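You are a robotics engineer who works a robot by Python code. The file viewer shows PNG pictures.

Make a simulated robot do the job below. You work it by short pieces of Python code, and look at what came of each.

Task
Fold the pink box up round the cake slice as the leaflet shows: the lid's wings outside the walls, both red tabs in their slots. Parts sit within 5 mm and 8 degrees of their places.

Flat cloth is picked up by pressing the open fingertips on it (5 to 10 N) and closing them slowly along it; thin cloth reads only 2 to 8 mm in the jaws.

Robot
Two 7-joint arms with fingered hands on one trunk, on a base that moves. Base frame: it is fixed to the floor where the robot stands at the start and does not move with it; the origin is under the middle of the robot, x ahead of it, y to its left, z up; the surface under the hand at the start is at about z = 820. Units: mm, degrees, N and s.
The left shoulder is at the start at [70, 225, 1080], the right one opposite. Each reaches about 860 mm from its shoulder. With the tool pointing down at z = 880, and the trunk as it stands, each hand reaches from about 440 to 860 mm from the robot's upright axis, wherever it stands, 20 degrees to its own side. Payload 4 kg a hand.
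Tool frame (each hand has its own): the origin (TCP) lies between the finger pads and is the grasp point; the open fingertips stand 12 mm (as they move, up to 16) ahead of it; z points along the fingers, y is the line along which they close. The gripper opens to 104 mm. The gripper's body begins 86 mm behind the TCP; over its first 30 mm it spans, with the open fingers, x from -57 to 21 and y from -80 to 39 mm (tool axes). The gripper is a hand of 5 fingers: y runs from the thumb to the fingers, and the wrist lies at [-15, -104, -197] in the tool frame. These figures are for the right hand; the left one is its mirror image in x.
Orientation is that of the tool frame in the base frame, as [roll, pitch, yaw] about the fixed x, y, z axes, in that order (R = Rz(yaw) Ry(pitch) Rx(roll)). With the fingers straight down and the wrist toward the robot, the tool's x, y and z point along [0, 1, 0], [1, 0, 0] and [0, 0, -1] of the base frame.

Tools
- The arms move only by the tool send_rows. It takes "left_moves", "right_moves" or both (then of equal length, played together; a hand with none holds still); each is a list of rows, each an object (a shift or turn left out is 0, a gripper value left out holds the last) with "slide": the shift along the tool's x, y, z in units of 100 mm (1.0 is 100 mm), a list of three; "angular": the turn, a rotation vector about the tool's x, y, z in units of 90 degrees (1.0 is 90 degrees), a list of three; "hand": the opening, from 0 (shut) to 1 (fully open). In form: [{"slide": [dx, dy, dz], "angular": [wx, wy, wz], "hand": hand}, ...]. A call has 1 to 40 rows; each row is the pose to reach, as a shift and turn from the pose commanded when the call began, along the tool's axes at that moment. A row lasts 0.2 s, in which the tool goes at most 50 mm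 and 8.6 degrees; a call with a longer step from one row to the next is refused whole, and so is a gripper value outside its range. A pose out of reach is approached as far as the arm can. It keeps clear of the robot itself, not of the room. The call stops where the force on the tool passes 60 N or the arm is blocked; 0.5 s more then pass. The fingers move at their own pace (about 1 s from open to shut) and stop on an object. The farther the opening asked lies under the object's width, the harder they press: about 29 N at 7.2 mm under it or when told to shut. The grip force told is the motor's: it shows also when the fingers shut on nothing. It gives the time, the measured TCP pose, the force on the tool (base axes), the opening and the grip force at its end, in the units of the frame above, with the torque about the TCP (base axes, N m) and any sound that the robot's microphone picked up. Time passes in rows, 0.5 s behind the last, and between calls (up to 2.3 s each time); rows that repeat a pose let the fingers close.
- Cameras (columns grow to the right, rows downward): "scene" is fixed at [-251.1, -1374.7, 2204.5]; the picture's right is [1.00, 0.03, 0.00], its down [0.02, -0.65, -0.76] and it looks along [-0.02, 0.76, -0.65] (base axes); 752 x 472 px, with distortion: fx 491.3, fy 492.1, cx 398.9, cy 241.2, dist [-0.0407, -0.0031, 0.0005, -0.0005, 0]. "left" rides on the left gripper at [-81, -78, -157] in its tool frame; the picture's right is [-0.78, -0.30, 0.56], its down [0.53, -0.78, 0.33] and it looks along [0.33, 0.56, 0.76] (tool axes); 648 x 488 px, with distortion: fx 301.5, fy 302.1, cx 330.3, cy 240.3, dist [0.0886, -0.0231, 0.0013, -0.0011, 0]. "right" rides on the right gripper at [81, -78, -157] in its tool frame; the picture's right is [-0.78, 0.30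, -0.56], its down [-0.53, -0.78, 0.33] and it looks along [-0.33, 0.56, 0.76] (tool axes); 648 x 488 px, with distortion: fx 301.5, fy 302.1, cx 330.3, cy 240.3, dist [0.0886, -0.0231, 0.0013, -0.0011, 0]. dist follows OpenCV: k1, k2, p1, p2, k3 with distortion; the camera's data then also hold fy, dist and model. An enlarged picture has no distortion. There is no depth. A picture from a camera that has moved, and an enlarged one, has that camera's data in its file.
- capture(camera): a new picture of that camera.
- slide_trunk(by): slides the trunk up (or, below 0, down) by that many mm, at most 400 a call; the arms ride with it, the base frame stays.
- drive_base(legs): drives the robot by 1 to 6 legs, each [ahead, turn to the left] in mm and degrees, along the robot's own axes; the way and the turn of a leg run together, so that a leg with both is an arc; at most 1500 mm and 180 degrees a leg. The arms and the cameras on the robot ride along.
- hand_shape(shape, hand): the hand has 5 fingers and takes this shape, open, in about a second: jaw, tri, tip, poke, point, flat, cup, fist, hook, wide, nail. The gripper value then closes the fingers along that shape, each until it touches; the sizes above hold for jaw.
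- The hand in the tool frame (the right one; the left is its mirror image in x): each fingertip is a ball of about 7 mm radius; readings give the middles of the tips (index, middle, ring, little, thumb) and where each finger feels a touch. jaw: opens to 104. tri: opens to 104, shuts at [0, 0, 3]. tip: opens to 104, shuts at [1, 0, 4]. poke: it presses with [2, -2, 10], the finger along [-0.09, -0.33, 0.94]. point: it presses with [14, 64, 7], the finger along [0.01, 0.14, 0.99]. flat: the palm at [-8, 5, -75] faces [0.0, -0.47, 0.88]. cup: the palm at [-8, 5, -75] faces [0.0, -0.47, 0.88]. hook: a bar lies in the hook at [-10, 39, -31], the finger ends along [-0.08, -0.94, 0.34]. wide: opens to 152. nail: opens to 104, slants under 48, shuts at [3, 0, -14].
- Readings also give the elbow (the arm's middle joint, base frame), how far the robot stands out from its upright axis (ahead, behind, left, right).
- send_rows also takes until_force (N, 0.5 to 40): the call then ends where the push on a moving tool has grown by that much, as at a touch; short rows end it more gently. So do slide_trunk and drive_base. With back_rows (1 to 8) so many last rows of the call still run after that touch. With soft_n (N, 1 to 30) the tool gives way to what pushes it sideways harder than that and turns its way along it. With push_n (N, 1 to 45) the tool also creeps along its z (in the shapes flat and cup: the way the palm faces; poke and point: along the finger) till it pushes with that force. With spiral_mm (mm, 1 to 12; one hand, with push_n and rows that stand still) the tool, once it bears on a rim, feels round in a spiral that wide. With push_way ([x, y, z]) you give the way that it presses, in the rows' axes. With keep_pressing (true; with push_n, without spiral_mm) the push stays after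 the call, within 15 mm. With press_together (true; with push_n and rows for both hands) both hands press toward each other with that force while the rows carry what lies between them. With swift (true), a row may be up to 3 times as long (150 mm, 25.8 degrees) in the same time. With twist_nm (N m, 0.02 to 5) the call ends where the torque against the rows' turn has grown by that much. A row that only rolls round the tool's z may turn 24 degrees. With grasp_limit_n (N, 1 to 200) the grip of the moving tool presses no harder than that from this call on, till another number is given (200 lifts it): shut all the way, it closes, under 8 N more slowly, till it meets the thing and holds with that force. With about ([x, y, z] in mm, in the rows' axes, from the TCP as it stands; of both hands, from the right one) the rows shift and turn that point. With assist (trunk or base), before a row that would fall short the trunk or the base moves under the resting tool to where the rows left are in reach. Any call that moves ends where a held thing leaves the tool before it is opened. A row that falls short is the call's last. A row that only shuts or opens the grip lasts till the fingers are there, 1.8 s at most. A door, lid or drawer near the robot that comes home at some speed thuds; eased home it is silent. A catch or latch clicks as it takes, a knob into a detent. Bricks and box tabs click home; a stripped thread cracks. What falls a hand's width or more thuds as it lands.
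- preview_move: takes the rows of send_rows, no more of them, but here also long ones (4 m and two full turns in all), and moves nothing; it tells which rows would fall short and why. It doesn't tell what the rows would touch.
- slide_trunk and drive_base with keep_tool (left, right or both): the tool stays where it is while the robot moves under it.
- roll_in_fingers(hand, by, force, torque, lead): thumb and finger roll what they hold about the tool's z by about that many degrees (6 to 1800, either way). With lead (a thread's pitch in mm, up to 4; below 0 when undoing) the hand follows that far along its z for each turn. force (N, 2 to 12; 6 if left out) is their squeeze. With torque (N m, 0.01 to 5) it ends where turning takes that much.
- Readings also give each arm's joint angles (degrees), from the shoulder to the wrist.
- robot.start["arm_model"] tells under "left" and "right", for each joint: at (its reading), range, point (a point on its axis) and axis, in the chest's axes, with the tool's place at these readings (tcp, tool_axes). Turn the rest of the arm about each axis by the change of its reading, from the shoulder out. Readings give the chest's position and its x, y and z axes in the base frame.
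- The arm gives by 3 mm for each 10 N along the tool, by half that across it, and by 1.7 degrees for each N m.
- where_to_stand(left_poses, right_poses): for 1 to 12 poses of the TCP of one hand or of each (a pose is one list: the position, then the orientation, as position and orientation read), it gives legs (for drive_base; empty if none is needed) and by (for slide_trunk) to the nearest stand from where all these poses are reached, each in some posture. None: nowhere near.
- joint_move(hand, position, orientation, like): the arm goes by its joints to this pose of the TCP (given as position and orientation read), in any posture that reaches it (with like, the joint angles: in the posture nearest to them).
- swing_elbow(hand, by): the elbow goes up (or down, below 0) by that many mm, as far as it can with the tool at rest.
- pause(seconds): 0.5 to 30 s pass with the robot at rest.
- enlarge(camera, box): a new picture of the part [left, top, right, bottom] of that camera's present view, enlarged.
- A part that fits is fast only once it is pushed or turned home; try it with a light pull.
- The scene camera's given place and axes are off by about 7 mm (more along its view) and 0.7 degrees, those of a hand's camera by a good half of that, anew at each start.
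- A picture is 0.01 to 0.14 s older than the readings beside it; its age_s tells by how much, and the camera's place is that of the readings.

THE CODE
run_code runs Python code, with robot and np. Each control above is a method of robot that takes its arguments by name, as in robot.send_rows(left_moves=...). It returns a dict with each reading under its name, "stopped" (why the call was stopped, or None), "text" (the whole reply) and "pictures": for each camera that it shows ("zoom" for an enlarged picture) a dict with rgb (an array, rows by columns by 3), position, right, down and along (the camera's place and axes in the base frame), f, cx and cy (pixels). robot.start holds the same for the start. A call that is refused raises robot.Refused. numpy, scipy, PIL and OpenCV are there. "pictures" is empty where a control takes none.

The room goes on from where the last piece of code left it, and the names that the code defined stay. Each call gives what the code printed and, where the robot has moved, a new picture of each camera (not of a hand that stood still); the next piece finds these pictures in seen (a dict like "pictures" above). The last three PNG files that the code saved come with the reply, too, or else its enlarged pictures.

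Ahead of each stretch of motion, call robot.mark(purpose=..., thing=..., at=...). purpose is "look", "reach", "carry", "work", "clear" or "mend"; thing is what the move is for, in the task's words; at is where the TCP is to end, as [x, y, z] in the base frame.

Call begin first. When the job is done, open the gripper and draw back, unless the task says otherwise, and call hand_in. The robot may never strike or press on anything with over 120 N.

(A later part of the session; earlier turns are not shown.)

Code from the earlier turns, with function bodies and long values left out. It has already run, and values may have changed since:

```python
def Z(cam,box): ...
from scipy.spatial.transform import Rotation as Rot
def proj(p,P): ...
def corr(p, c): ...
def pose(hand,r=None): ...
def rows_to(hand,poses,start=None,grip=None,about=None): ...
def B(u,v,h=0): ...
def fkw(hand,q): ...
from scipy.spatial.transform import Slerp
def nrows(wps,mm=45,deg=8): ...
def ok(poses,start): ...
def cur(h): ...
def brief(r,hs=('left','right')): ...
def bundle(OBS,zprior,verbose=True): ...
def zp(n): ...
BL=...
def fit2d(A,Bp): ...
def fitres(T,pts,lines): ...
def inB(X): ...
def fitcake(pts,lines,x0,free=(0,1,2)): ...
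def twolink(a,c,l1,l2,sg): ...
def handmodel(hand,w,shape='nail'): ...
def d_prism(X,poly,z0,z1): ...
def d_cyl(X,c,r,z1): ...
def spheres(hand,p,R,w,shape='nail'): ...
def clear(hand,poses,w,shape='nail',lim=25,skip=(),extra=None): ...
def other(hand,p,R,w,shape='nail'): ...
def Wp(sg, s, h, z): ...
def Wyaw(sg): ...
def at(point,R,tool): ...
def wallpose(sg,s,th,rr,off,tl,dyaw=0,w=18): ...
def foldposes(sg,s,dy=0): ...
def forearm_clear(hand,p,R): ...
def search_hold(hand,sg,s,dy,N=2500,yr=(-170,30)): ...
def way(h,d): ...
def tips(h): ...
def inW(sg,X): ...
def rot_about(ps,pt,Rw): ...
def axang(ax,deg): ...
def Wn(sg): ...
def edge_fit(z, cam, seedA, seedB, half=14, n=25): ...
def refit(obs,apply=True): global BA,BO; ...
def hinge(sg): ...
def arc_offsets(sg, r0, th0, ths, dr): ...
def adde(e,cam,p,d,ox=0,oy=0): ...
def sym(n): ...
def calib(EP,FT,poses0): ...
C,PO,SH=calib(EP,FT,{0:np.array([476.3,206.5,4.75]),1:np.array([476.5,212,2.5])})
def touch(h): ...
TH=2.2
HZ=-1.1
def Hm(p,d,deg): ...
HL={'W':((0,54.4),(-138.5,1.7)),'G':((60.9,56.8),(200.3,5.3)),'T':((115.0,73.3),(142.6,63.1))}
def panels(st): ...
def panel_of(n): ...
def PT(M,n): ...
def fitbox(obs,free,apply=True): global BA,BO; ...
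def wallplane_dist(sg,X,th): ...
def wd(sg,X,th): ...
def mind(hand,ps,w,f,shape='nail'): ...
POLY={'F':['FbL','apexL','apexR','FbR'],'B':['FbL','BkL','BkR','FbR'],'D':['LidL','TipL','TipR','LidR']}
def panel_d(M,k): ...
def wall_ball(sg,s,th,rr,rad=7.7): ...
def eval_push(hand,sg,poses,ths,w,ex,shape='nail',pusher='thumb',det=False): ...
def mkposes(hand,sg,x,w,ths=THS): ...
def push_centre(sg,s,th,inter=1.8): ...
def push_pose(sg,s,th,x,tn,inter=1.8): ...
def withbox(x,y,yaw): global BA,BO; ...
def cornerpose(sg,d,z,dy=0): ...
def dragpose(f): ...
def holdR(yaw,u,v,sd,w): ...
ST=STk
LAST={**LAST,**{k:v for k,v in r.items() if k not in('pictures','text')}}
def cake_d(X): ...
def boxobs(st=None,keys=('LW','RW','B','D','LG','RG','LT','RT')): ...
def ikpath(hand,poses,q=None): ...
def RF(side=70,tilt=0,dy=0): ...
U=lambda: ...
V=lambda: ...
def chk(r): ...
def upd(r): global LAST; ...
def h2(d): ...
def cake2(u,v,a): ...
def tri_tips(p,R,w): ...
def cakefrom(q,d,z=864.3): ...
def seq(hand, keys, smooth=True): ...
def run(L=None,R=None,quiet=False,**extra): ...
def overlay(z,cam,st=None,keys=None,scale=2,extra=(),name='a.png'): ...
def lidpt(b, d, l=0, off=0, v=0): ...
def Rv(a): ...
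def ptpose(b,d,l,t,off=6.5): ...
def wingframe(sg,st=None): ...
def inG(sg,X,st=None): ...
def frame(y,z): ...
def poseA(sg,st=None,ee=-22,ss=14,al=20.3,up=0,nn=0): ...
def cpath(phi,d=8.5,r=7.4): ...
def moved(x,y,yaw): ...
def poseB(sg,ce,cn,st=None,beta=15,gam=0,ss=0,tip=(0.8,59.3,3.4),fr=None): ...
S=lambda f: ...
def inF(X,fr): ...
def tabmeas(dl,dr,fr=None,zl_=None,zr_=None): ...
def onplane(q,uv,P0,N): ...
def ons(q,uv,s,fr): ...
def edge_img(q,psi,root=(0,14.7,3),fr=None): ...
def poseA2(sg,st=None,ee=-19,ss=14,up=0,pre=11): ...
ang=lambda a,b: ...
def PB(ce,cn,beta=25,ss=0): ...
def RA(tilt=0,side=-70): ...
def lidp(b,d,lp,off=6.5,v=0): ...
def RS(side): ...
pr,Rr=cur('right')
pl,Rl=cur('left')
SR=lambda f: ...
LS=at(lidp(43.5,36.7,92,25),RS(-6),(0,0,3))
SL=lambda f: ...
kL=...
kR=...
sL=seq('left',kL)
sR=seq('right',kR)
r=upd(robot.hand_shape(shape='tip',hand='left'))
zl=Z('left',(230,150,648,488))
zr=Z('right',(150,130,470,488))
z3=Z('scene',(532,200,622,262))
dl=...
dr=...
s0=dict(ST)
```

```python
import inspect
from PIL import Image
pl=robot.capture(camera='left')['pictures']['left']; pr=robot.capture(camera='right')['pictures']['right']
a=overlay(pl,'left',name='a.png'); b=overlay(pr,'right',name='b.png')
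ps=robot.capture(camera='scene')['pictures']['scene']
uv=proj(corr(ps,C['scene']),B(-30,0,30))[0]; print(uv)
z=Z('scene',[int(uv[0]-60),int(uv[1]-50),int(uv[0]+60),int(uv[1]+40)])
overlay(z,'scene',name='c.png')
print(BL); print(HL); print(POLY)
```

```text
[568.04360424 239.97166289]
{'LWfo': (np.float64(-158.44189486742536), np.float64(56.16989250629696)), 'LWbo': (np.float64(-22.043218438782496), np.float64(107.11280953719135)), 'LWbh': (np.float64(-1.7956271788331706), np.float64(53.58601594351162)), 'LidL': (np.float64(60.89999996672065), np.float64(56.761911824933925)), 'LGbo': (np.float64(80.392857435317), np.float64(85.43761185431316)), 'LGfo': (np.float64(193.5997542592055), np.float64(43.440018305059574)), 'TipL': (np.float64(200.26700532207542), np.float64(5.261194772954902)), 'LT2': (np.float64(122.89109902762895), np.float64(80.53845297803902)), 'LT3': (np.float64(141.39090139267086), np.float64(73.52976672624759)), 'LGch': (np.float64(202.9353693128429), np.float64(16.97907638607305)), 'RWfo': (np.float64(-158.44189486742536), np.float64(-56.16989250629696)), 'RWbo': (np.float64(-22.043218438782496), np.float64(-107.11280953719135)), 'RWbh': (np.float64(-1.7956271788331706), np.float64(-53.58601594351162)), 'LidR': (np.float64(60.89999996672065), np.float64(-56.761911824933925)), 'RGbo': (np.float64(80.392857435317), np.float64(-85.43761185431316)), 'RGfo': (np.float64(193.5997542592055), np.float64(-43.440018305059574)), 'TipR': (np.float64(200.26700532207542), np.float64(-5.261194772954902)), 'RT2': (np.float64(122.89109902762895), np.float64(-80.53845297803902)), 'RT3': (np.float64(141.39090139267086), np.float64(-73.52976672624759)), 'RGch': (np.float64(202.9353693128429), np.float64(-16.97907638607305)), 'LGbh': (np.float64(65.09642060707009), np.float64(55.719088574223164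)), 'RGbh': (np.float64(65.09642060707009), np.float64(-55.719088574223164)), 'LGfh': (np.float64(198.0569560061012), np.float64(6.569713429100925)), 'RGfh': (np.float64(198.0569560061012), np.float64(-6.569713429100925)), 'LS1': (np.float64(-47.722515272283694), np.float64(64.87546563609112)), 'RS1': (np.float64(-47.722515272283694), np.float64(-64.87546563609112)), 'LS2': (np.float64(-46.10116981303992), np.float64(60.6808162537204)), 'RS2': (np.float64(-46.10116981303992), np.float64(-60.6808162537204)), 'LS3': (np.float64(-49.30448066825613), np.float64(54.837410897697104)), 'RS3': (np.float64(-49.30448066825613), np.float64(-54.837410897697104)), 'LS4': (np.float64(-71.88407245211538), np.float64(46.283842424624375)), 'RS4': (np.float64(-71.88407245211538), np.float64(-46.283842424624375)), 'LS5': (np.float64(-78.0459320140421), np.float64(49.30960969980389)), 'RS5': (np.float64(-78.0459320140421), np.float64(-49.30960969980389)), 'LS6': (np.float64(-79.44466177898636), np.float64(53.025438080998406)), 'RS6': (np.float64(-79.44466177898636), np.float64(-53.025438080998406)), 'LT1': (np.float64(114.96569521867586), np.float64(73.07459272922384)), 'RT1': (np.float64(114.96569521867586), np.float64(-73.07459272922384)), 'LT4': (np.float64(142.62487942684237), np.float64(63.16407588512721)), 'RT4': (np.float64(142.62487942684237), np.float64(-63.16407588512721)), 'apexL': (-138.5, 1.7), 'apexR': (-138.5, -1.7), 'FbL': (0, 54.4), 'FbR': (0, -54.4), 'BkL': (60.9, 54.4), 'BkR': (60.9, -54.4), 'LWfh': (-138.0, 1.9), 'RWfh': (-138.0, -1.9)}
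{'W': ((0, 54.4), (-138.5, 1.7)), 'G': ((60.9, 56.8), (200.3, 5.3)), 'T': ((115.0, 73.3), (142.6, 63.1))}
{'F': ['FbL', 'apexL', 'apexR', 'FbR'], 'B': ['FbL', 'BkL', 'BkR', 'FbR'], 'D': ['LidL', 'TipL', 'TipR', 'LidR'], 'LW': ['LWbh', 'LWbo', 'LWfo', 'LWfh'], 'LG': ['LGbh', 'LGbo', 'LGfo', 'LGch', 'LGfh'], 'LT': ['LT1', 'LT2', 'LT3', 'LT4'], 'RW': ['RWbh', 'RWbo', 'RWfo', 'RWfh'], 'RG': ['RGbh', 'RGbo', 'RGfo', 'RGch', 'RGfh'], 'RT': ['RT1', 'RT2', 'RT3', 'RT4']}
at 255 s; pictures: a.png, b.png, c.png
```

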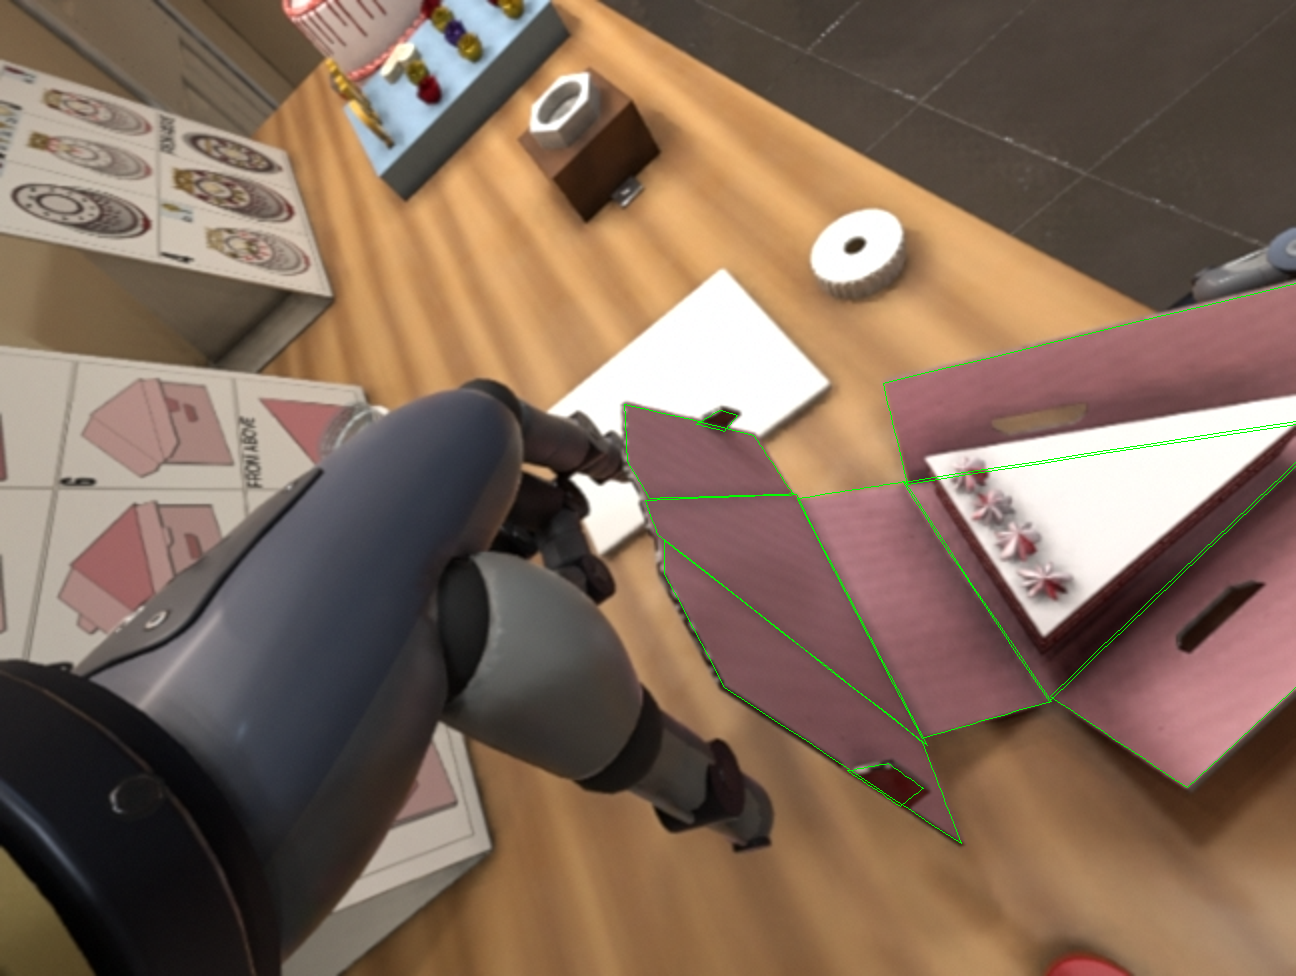

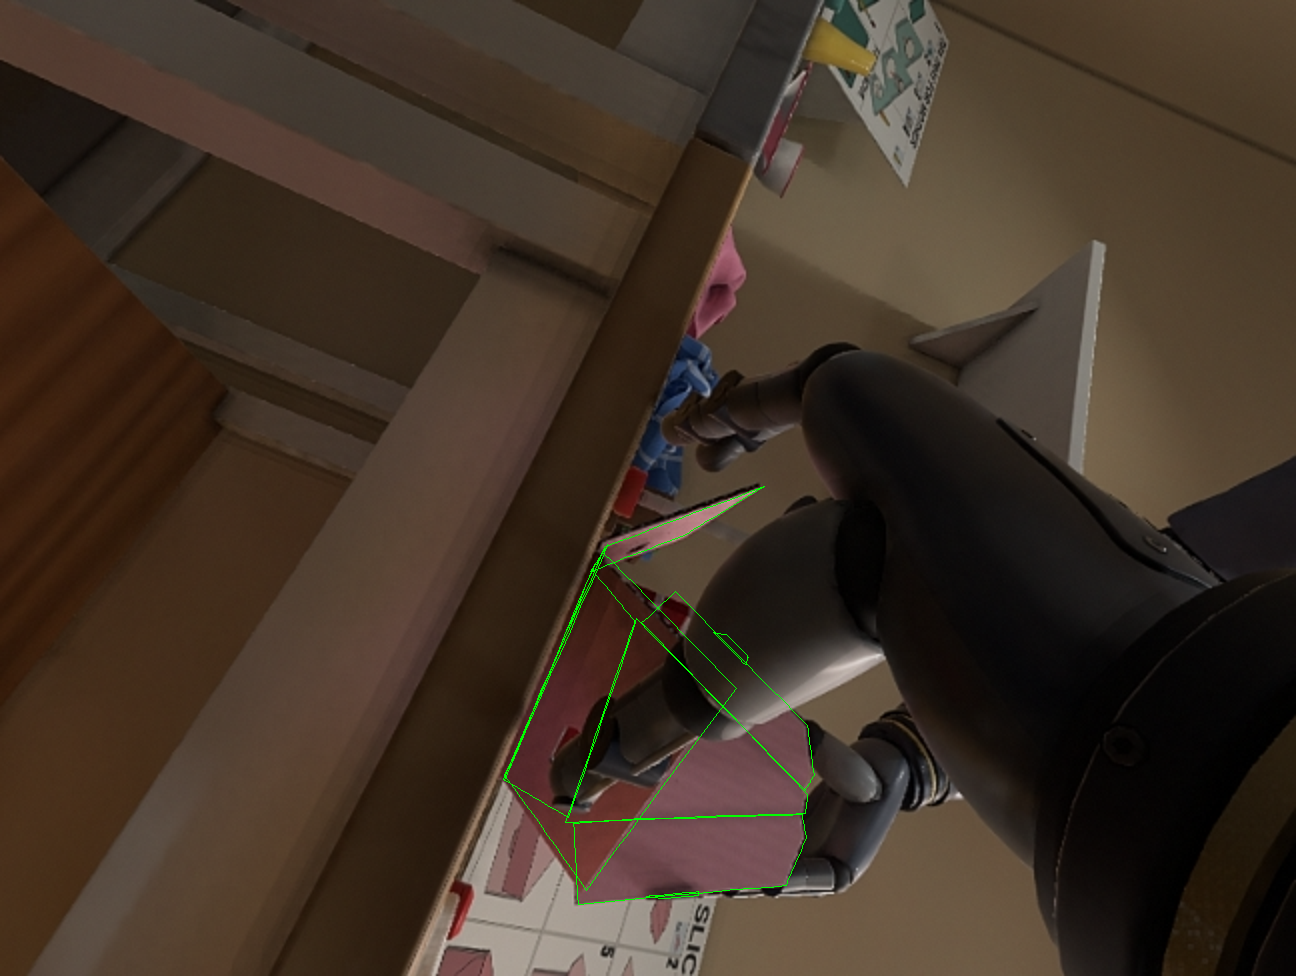

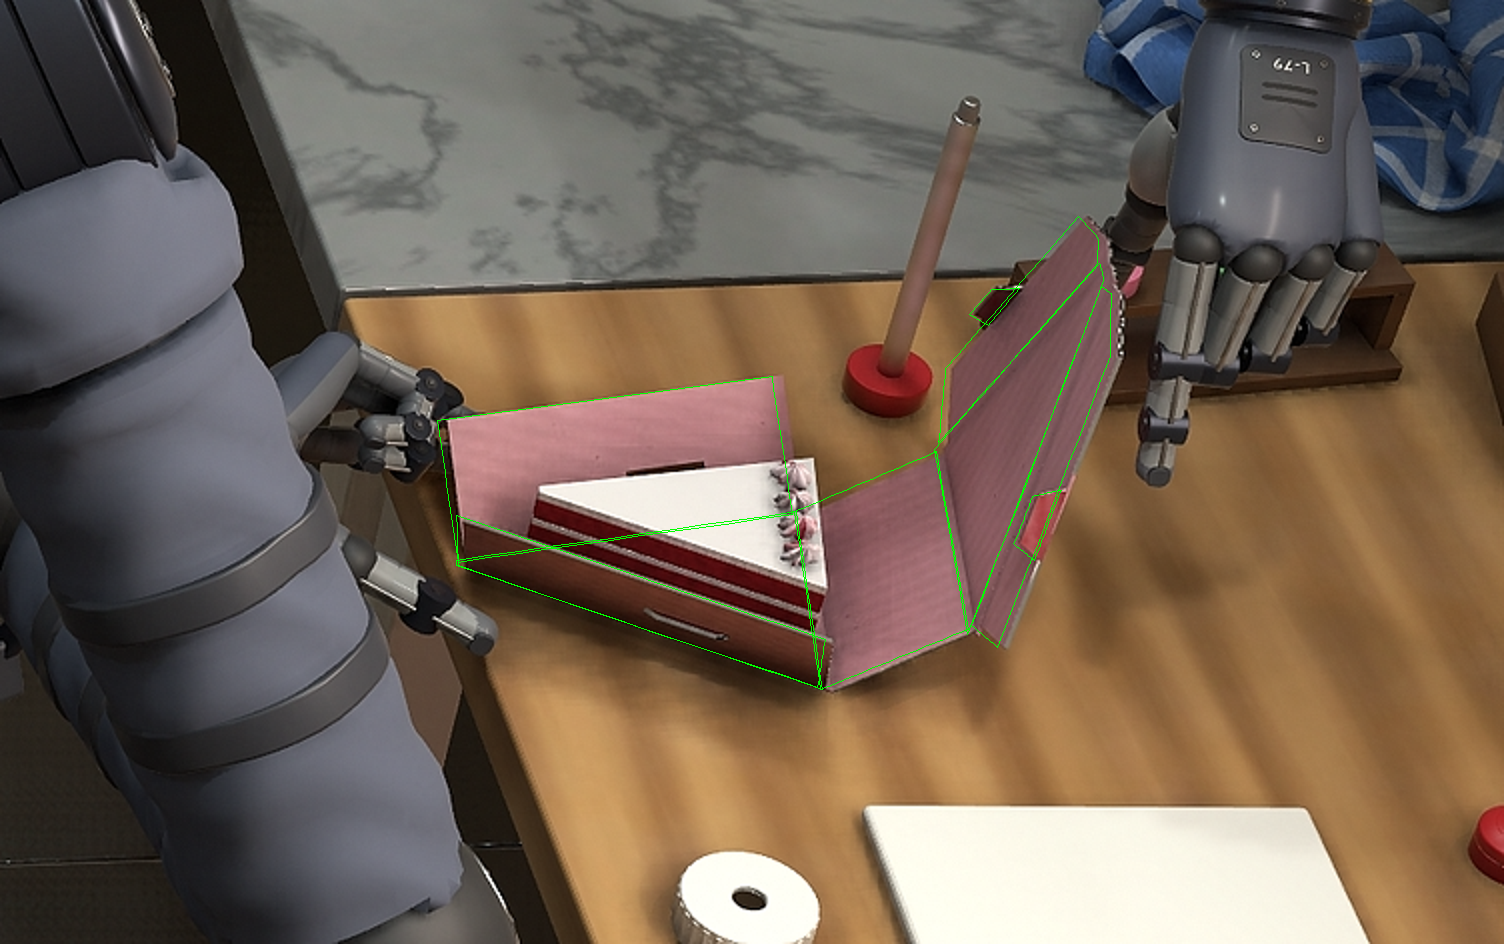

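```python
print(LAST['right_fingertips'],LAST['left_fingertips'],LAST['right_grip_width'],LAST['left_grip_width'])
print([inB(t) for t in tips('right')]); print([inB(t) for t in tips('left')])
print(inB(pose('right')[0]),inB(cur('right')[0]))
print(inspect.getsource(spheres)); print(TH,HZ)
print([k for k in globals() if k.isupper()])
```

```text
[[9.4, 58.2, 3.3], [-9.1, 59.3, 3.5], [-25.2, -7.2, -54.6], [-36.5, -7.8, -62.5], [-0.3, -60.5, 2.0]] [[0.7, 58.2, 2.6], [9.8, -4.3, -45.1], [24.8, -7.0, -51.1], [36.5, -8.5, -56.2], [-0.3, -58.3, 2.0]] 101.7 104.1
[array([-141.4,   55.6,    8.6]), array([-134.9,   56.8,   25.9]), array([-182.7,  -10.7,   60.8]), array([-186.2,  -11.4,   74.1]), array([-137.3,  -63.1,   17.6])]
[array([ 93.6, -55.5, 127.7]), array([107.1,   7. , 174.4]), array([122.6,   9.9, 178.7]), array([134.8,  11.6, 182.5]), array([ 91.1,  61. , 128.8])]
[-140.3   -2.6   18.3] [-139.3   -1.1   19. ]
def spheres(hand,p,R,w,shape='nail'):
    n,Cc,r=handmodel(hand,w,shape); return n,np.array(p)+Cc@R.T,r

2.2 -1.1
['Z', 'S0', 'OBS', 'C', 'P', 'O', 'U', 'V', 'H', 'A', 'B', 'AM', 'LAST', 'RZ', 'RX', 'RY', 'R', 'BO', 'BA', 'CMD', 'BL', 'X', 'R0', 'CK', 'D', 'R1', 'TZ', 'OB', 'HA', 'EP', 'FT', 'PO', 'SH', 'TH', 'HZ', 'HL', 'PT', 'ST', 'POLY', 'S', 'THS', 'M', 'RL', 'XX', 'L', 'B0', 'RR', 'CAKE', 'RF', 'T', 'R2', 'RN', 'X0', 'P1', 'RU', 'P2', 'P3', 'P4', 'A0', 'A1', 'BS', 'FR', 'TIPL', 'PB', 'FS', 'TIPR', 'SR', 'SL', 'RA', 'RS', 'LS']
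at 255 s; pictures: none, as the robot has not moved
```

```python
p1=B(-132,1,19.3)
robot.mark(purpose='work',thing='pink box walls (hold upright at the apex)',at=p1.tolist())
s=seq('right',[((B(-134,0.5,19.2),RA(3)),62,3),((p1,RA(8)),16,5),((p1,RA(8)),6,2)])
print(clear('right',s[0],s[1],'tri'))
r=run(R=s,grasp_limit_n=18)
print([inB(t) for t in tips('right')])
pl=robot.capture(camera='left')['pictures']['left']; pr=robot.capture(camera='right')['pictures']['right']
st={**ST,'LW':90,'RW':90}
overlay(pl,'left',st,name='a.png'); overlay(pr,'right',st,name='b.png')
z=Z('scene',[508,190,628,280]); _=overlay(z,'scene',st,name='c.png')
```

```text
{'table': (3.4, 'indextip', 4), 'cake': (6.1, 'indextip', 9)}
time: 257.2 | right_position: [296.2, 211.3, 841.4] | right_orientation: [-159.0, 68.4, -168.4] | right_wrist_force: [0.1, -0.1, 0.2] | right_mean force: [0.19, 0.15, 0.08] | right_torque: [-0.06, 0.0, 0.02] | right_grip_width: 15.5 | right_grip_force: 7.6 | right_fingertips: [[8.3, 11.9, 3.1], [-8.3, 12.4, 2.1], [-25.2, -3.5, -65.9], [-37.4, -6.6, -71.8], [0.9, -7.1, 0.9]] | right_touch: [-, [-11.9, 8.0, 4.4], -, -, [-4.5, -7.9, 9.8]] | right_joint angles: [28.1, 23.7, -99.5, 112.3, -45.8, -73.3, 5.5] | right joints allow a turn about the tool's z of: [120.0, -130.0]
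[array([-133. ,   10.8,    8.8]), array([-128.2,   13.4,   24.6]), array([-186.1,    2.7,   65.7]), array([-187.4,    1.4,   79.5]), array([-132.5,   -7. ,   19. ])]
at 257 s; pictures: scene, right, a.png, b.png, c.png
```

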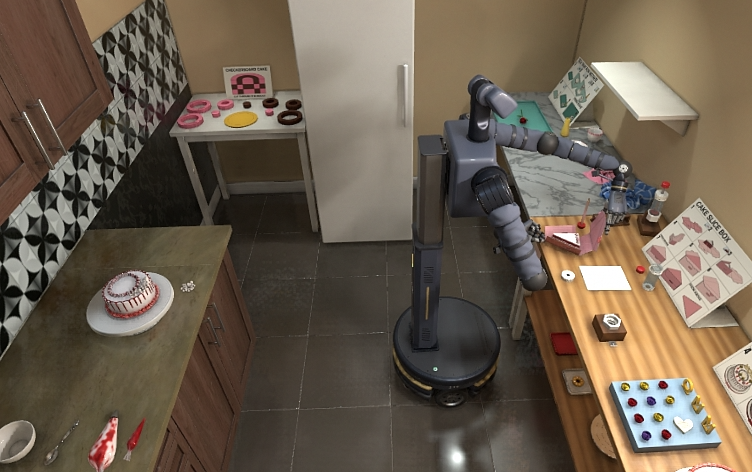

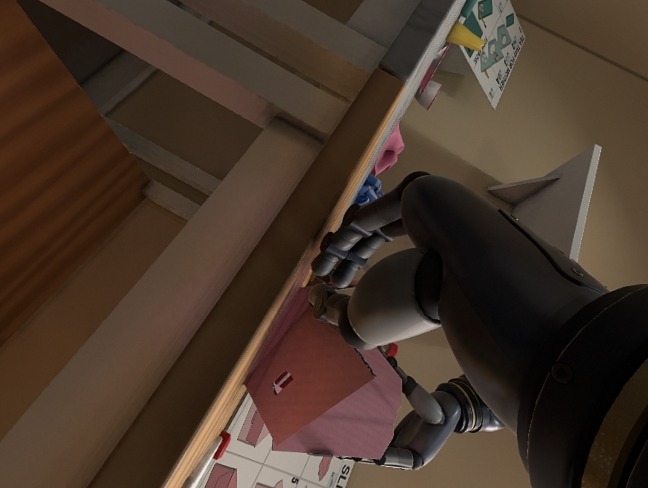

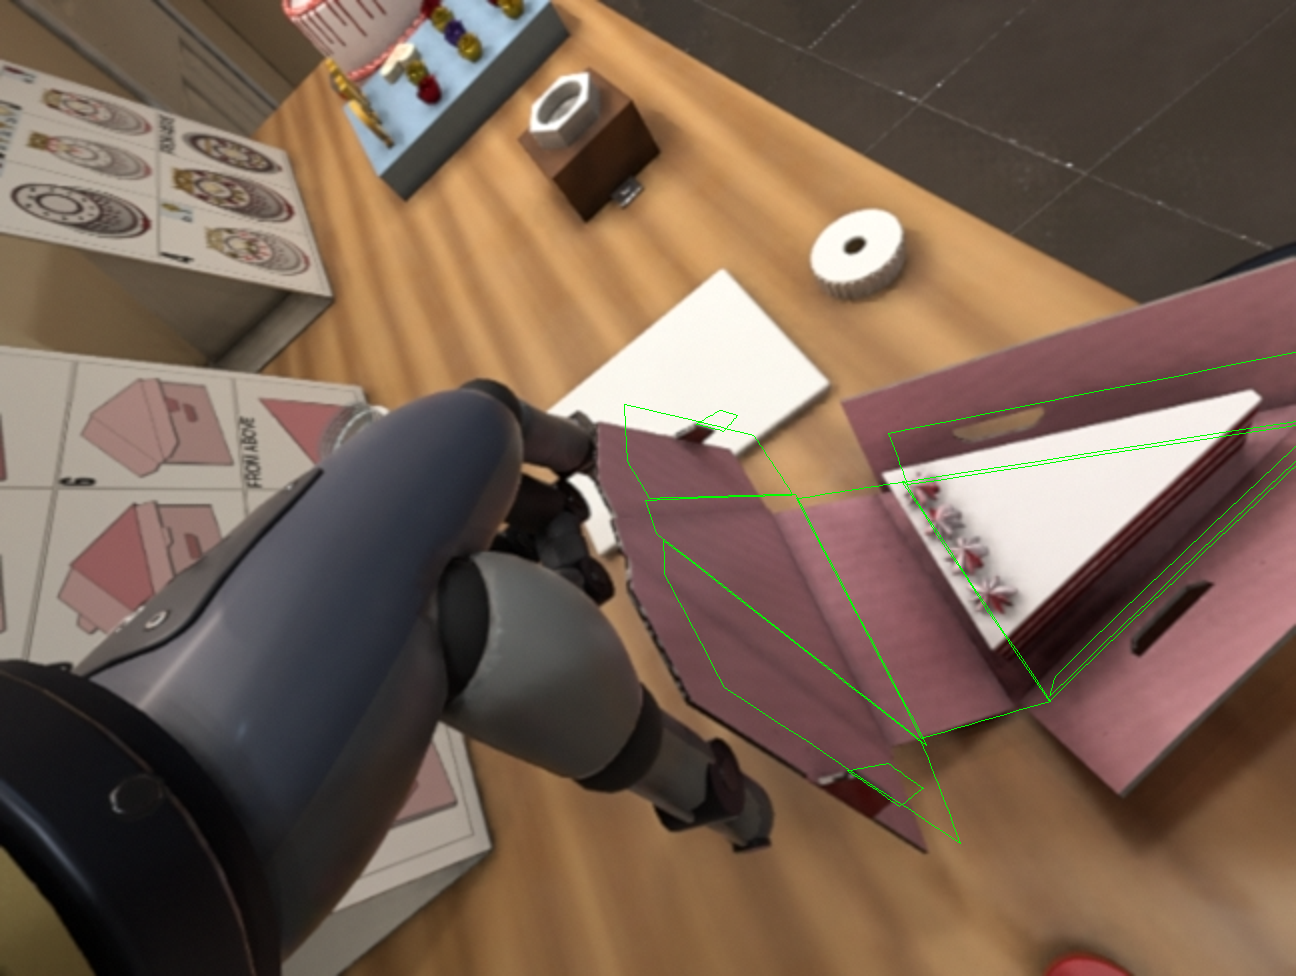

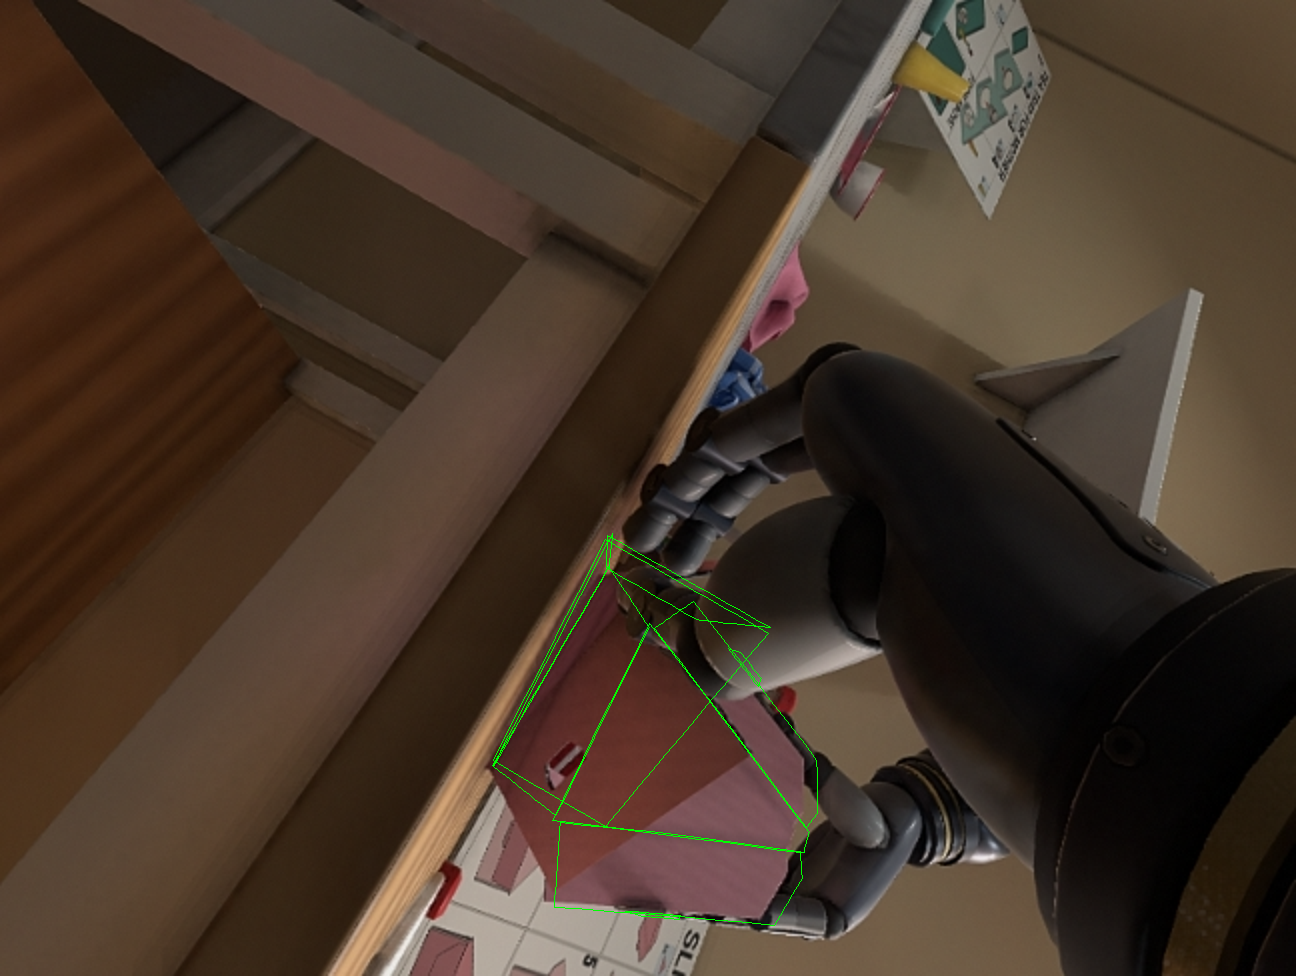

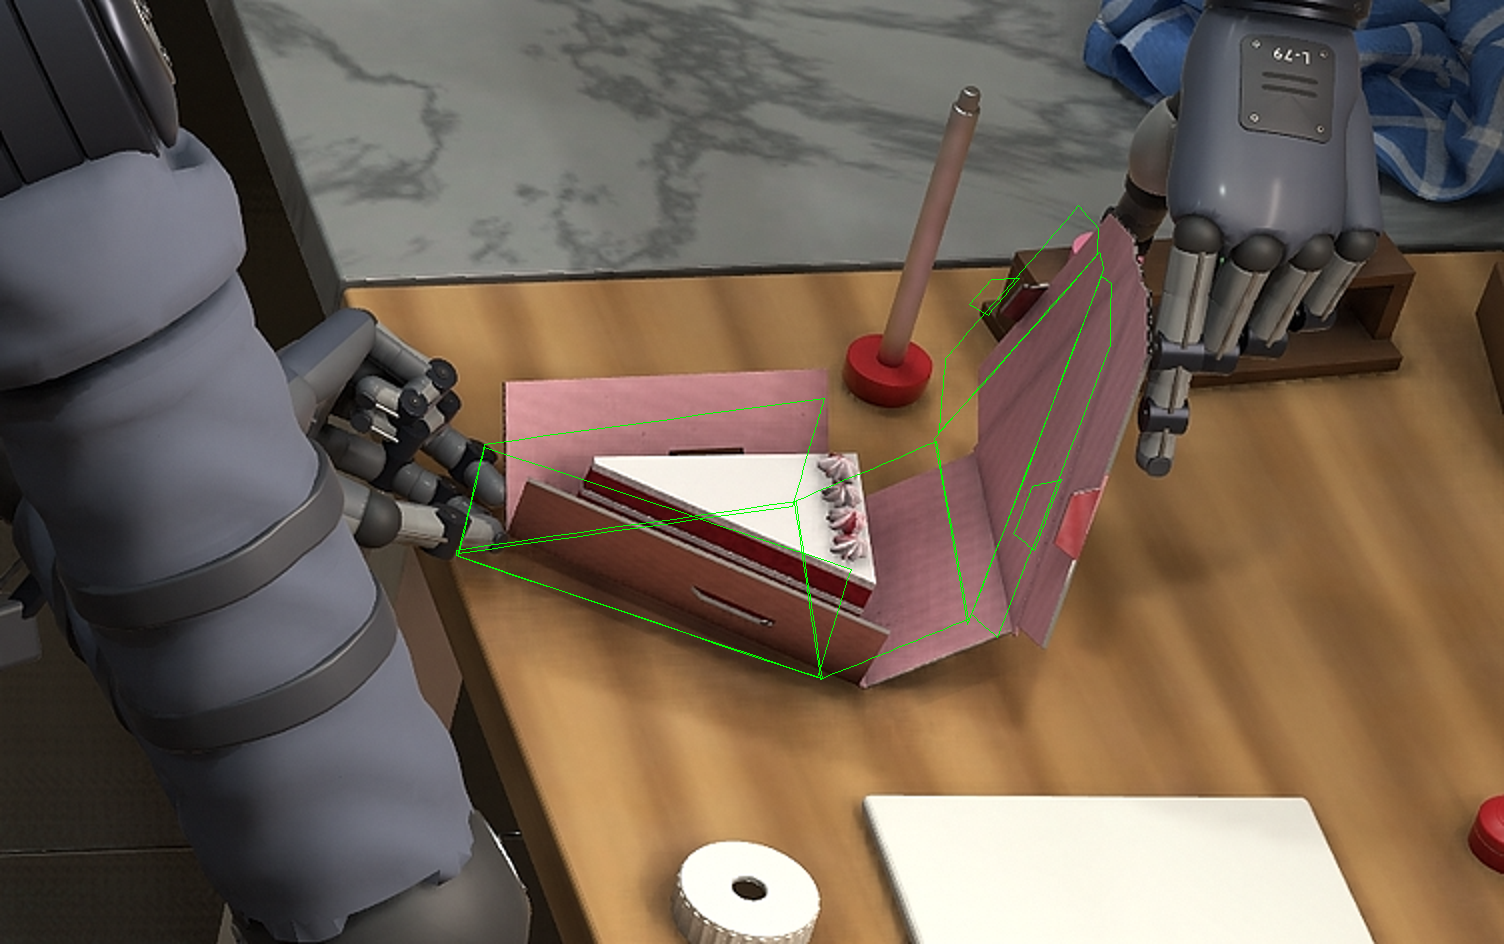

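```python
z1=Z('scene',[535,222,575,252]); Image.fromarray(z1['rgb']).resize((1504,944),Image.BICUBIC).save('a.png')
zr=Z('right',[230,250,410,460]); im=np.clip((zr['rgb']/255.)**0.6*255,0,255).astype('uint8'); Image.fromarray(im).resize((im.shape[1]*2,im.shape[0]*2),Image.BICUBIC).save('b.png')
Image.fromarray(pl['rgb']).resize((1296,976),Image.BICUBIC).save('c.png')
print(z1['rgb'].shape,zr['rgb'].shape)
```

```text
(472, 752, 3) (488, 648, 3)
at 257 s; pictures: a.png, b.png, c.png
```

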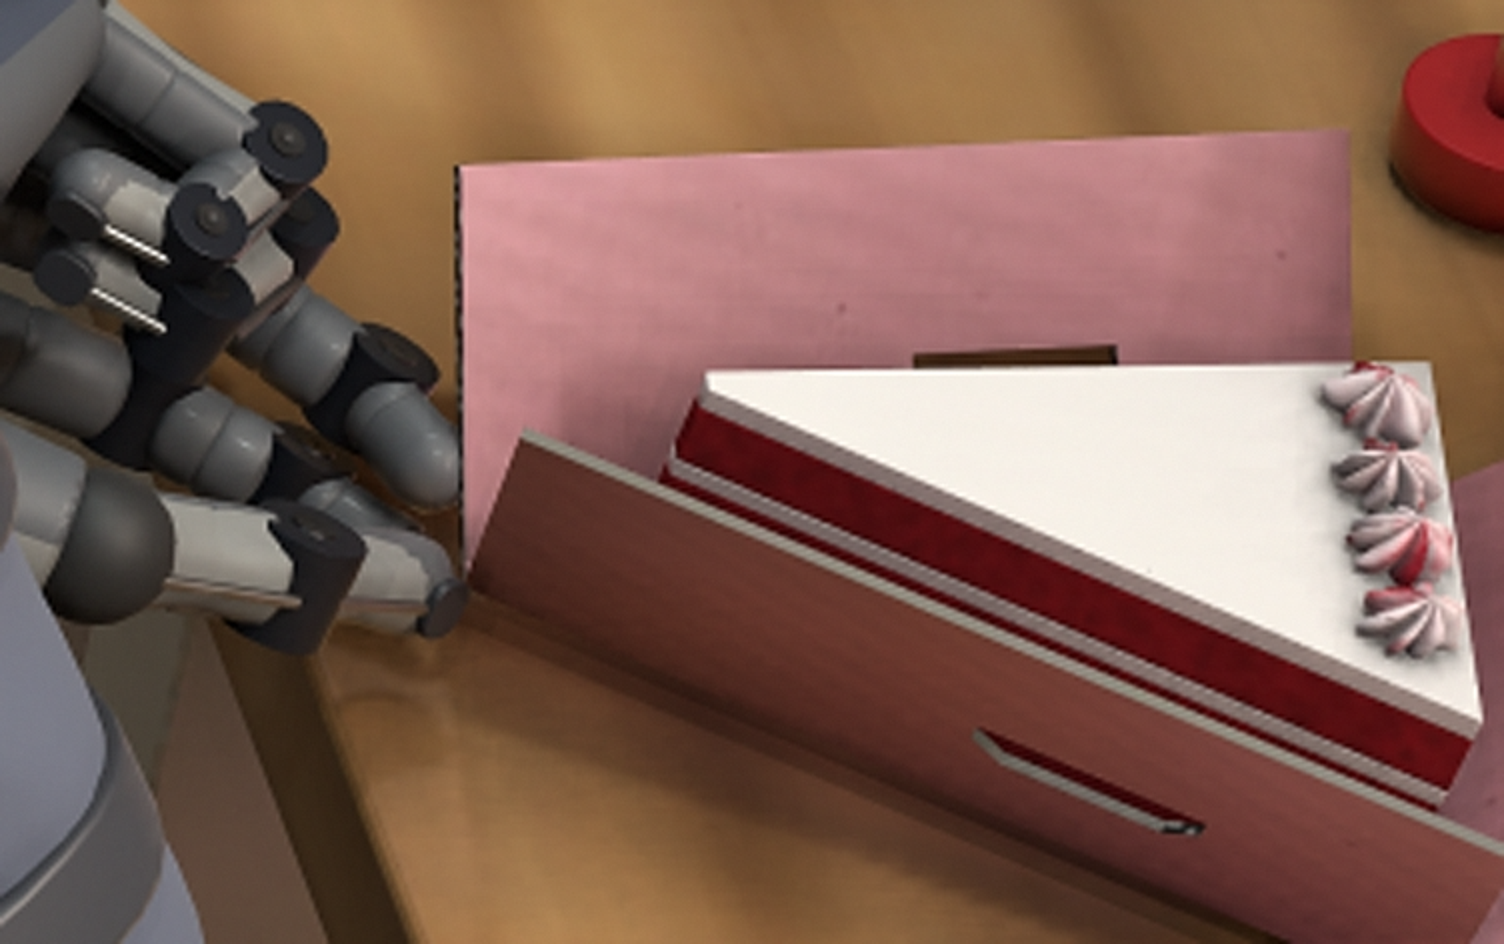

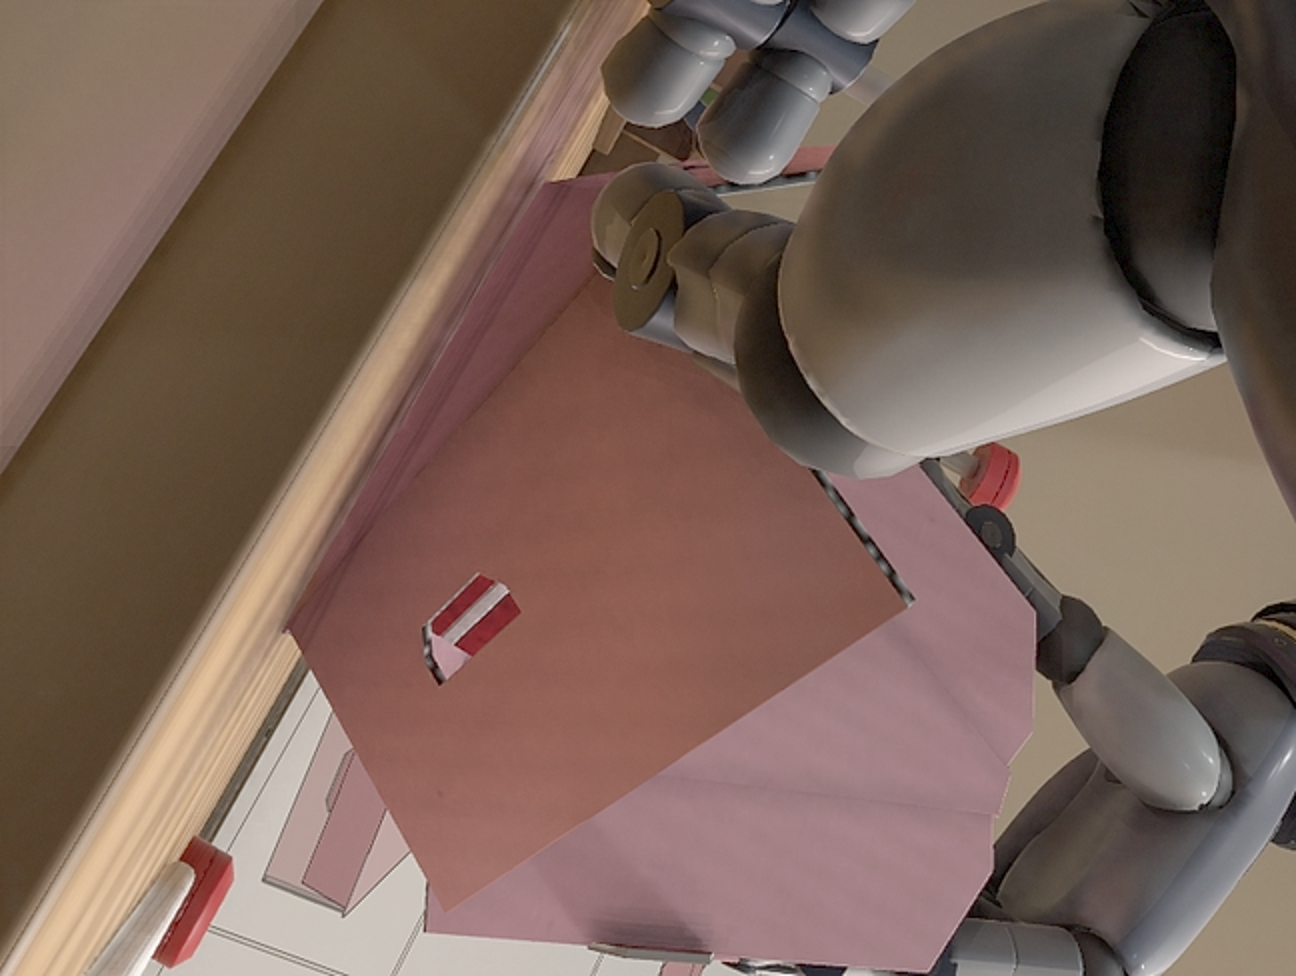

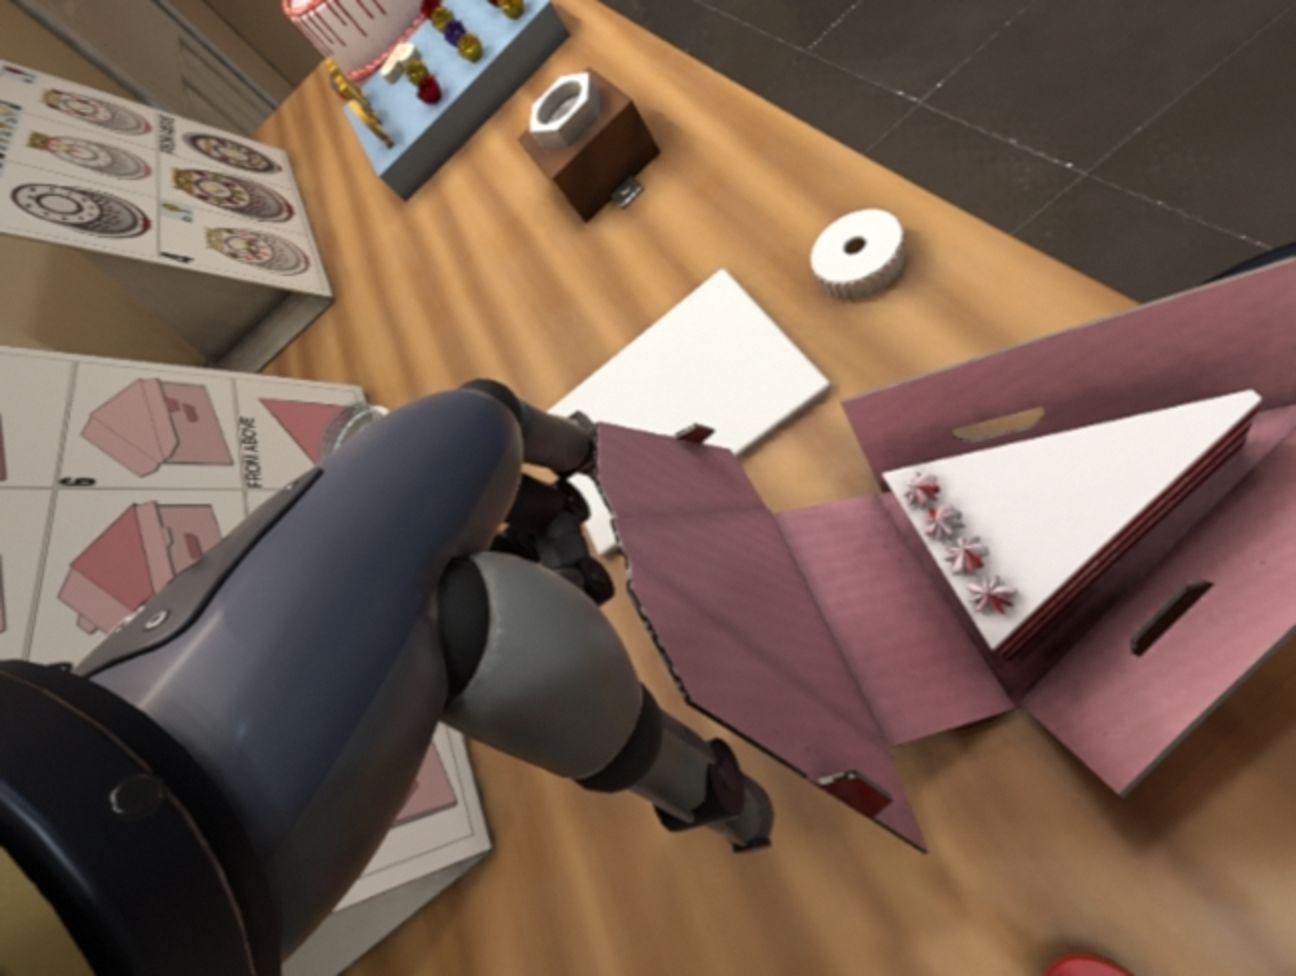

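```python
ST['roll']=0
oL=h2({'RWbo':(843,402),'FbR':(882,494),'FbL':(1018,703),'LWbo':(1123,796),'BkR':(779,514),'BkL':(893,745),'LGbo':(926,853),'RGbo':(731,449),'RGfo':(598,423),'LGfo':(690,703)})
oS=h2({'LWfo':(505,381),'LWbo':(828,369),'RWfo':(529,482),'RWbo_':(889,631),'FbR_':(864,686),'LidL':(976,453),'RGbo_':(1046,647)})
oR=h2({'RWfo_':(905,606),'RWbo_':(447,912),'FbR_':(288,630),'FbL_':(545,182)})
ST0=dict(ST)
fitbox([(pl,'left',oL,0,0)],['x','y','yaw','pitch','B','D','LW','RW'],apply=False)
fitbox([(z,'scene',oS,0,0)],['x','y','yaw','pitch','B','D','LW','RW'],apply=False)
fitbox([(pl,'left',oL,0,0),(z,'scene',oS,0,0),(zr,'right',oR,0,0)],['x','y','yaw','pitch','roll','dz','B','D','LW','RW'],apply=False)
```

```text
{'x': '438.0±0.5', 'y': '189.4±0.3', 'yaw': '-7.6±0.1', 'pitch': '8.3±0.8', 'B': '45.0±0.7', 'D': '44.6±0.8', 'LW': '48.7±0.6', 'RW': '59.4±1.2'} res [0.0, 0.0, -0.8, -1.7, 1.5, 2.4, -0.0, 0.0, -2.6, -1.3, -0.4, 1.2, 0.4, -0.7, 0.3, -0.0, 0.1, 0.2, -0.2, -0.1]
{'x': '443.4±0.4', 'y': '190.8±0.7', 'yaw': '-6.9±0.3', 'pitch': '7.1±0.4', 'B': '40.3±1.3', 'D': '60.2±3.6', 'LW': '51.6±1.5', 'RW': '60.2±1.0'} res [0.5, 1.4, -0.4, -0.9, -0.2, -2.0, -0.2, 1.0, 0.2, 0.0, 0.2, -1.1, -0.1, 0.9]
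{'x': '440.0±0.3', 'y': '189.4±0.2', 'yaw': '-7.3±0.2', 'pitch': '7.6±0.3', 'roll': '0.1±0.2', 'dz': '-0.4±0.3', 'B': '45.4±0.7', 'D': '44.4±0.7', 'LW': '49.6±0.8', 'RW': '61.0±0.6'} res [-1.6, 2.4, -2.7, -0.1, -0.4, 3.7, -2.6, 0.0, -3.9, -0.3, -1.4, 2.3, -0.2, 0.4, -0.9, 0.9, 0.0, 0.0, 0.1, 0.0, -2.9, 0.8, -3.7, 0.2, -2.6, -3.2, -3.4, 1.5, -3.7, 1.3, -4.6, -3.2, -2.1, -0.2, 2.1, 0.4, 0.3, 0.7, -1.1, 0.6, 1.3, -0.7]
at 257 s; pictures: none, as the robot has not moved
```

```python
p2=B(-138,3,37)
robot.mark(purpose='mend',thing='pink box (set the apex down, fingers up to the walls\' top edges)',at=p2.tolist())
s=seq('right',[((B(-132,1,19),RA(8)),30,3),((B(-134,1.5,21),RA(8)),62,3),((B(-137,3,30),RA(8)),104,3),((p2,RA(8)),104,2)])
print(clear('right',s[0],s[1],'tri',skip=('cake',)))
r=run(R=s)
print([inB(t) for t in tips('right')])
pl=robot.capture(camera='left')['pictures']['left']; pr=robot.capture(camera='right')['pictures']['right']
st={**ST,'x':440,'y':189.4,'yaw':-7.3}
overlay(pl,'left',st,name='a.png'); overlay(pr,'right',st,name='b.png')
z=Z('scene',[508,190,628,280]); _=overlay(z,'scene',st,name='c.png')
```

```text
{'table': (2.1, 'indextip', 3)}
time: 261.1 | right_position: [291.4, 213.2, 859.6] | right_orientation: [-159.0, 68.4, -168.4] | right_wrist_force: [-0.9, -0.4, -0.2] | right_torque: [-0.01, -0.01, -0.01] | right_grip_width: 99.3 | right_grip_force: 0.1 | right_fingertips: [[8.7, 58.0, 3.7], [-8.4, 59.2, 4.3], [-25.0, -7.0, -55.8], [-35.8, -8.2, -62.2], [0.4, -60.1, 2.6]] | right_joint angles: [28.8, 23.2, -99.7, 115.3, -44.5, -75.8, 3.1] | right joints allow a turn about the tool's z of: [130.0, -130.0]
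[array([-137.7,   57.6,   20.4]), array([-131.2,   60.9,   35.9]), array([-1.817e+02, -1.000e-01,  8.070e+01]), array([-183.9,    0.4,   93.1]), array([-135.6,  -58.4,   44.1])]
at 261 s; pictures: scene, right, a.png, b.png, c.png
```

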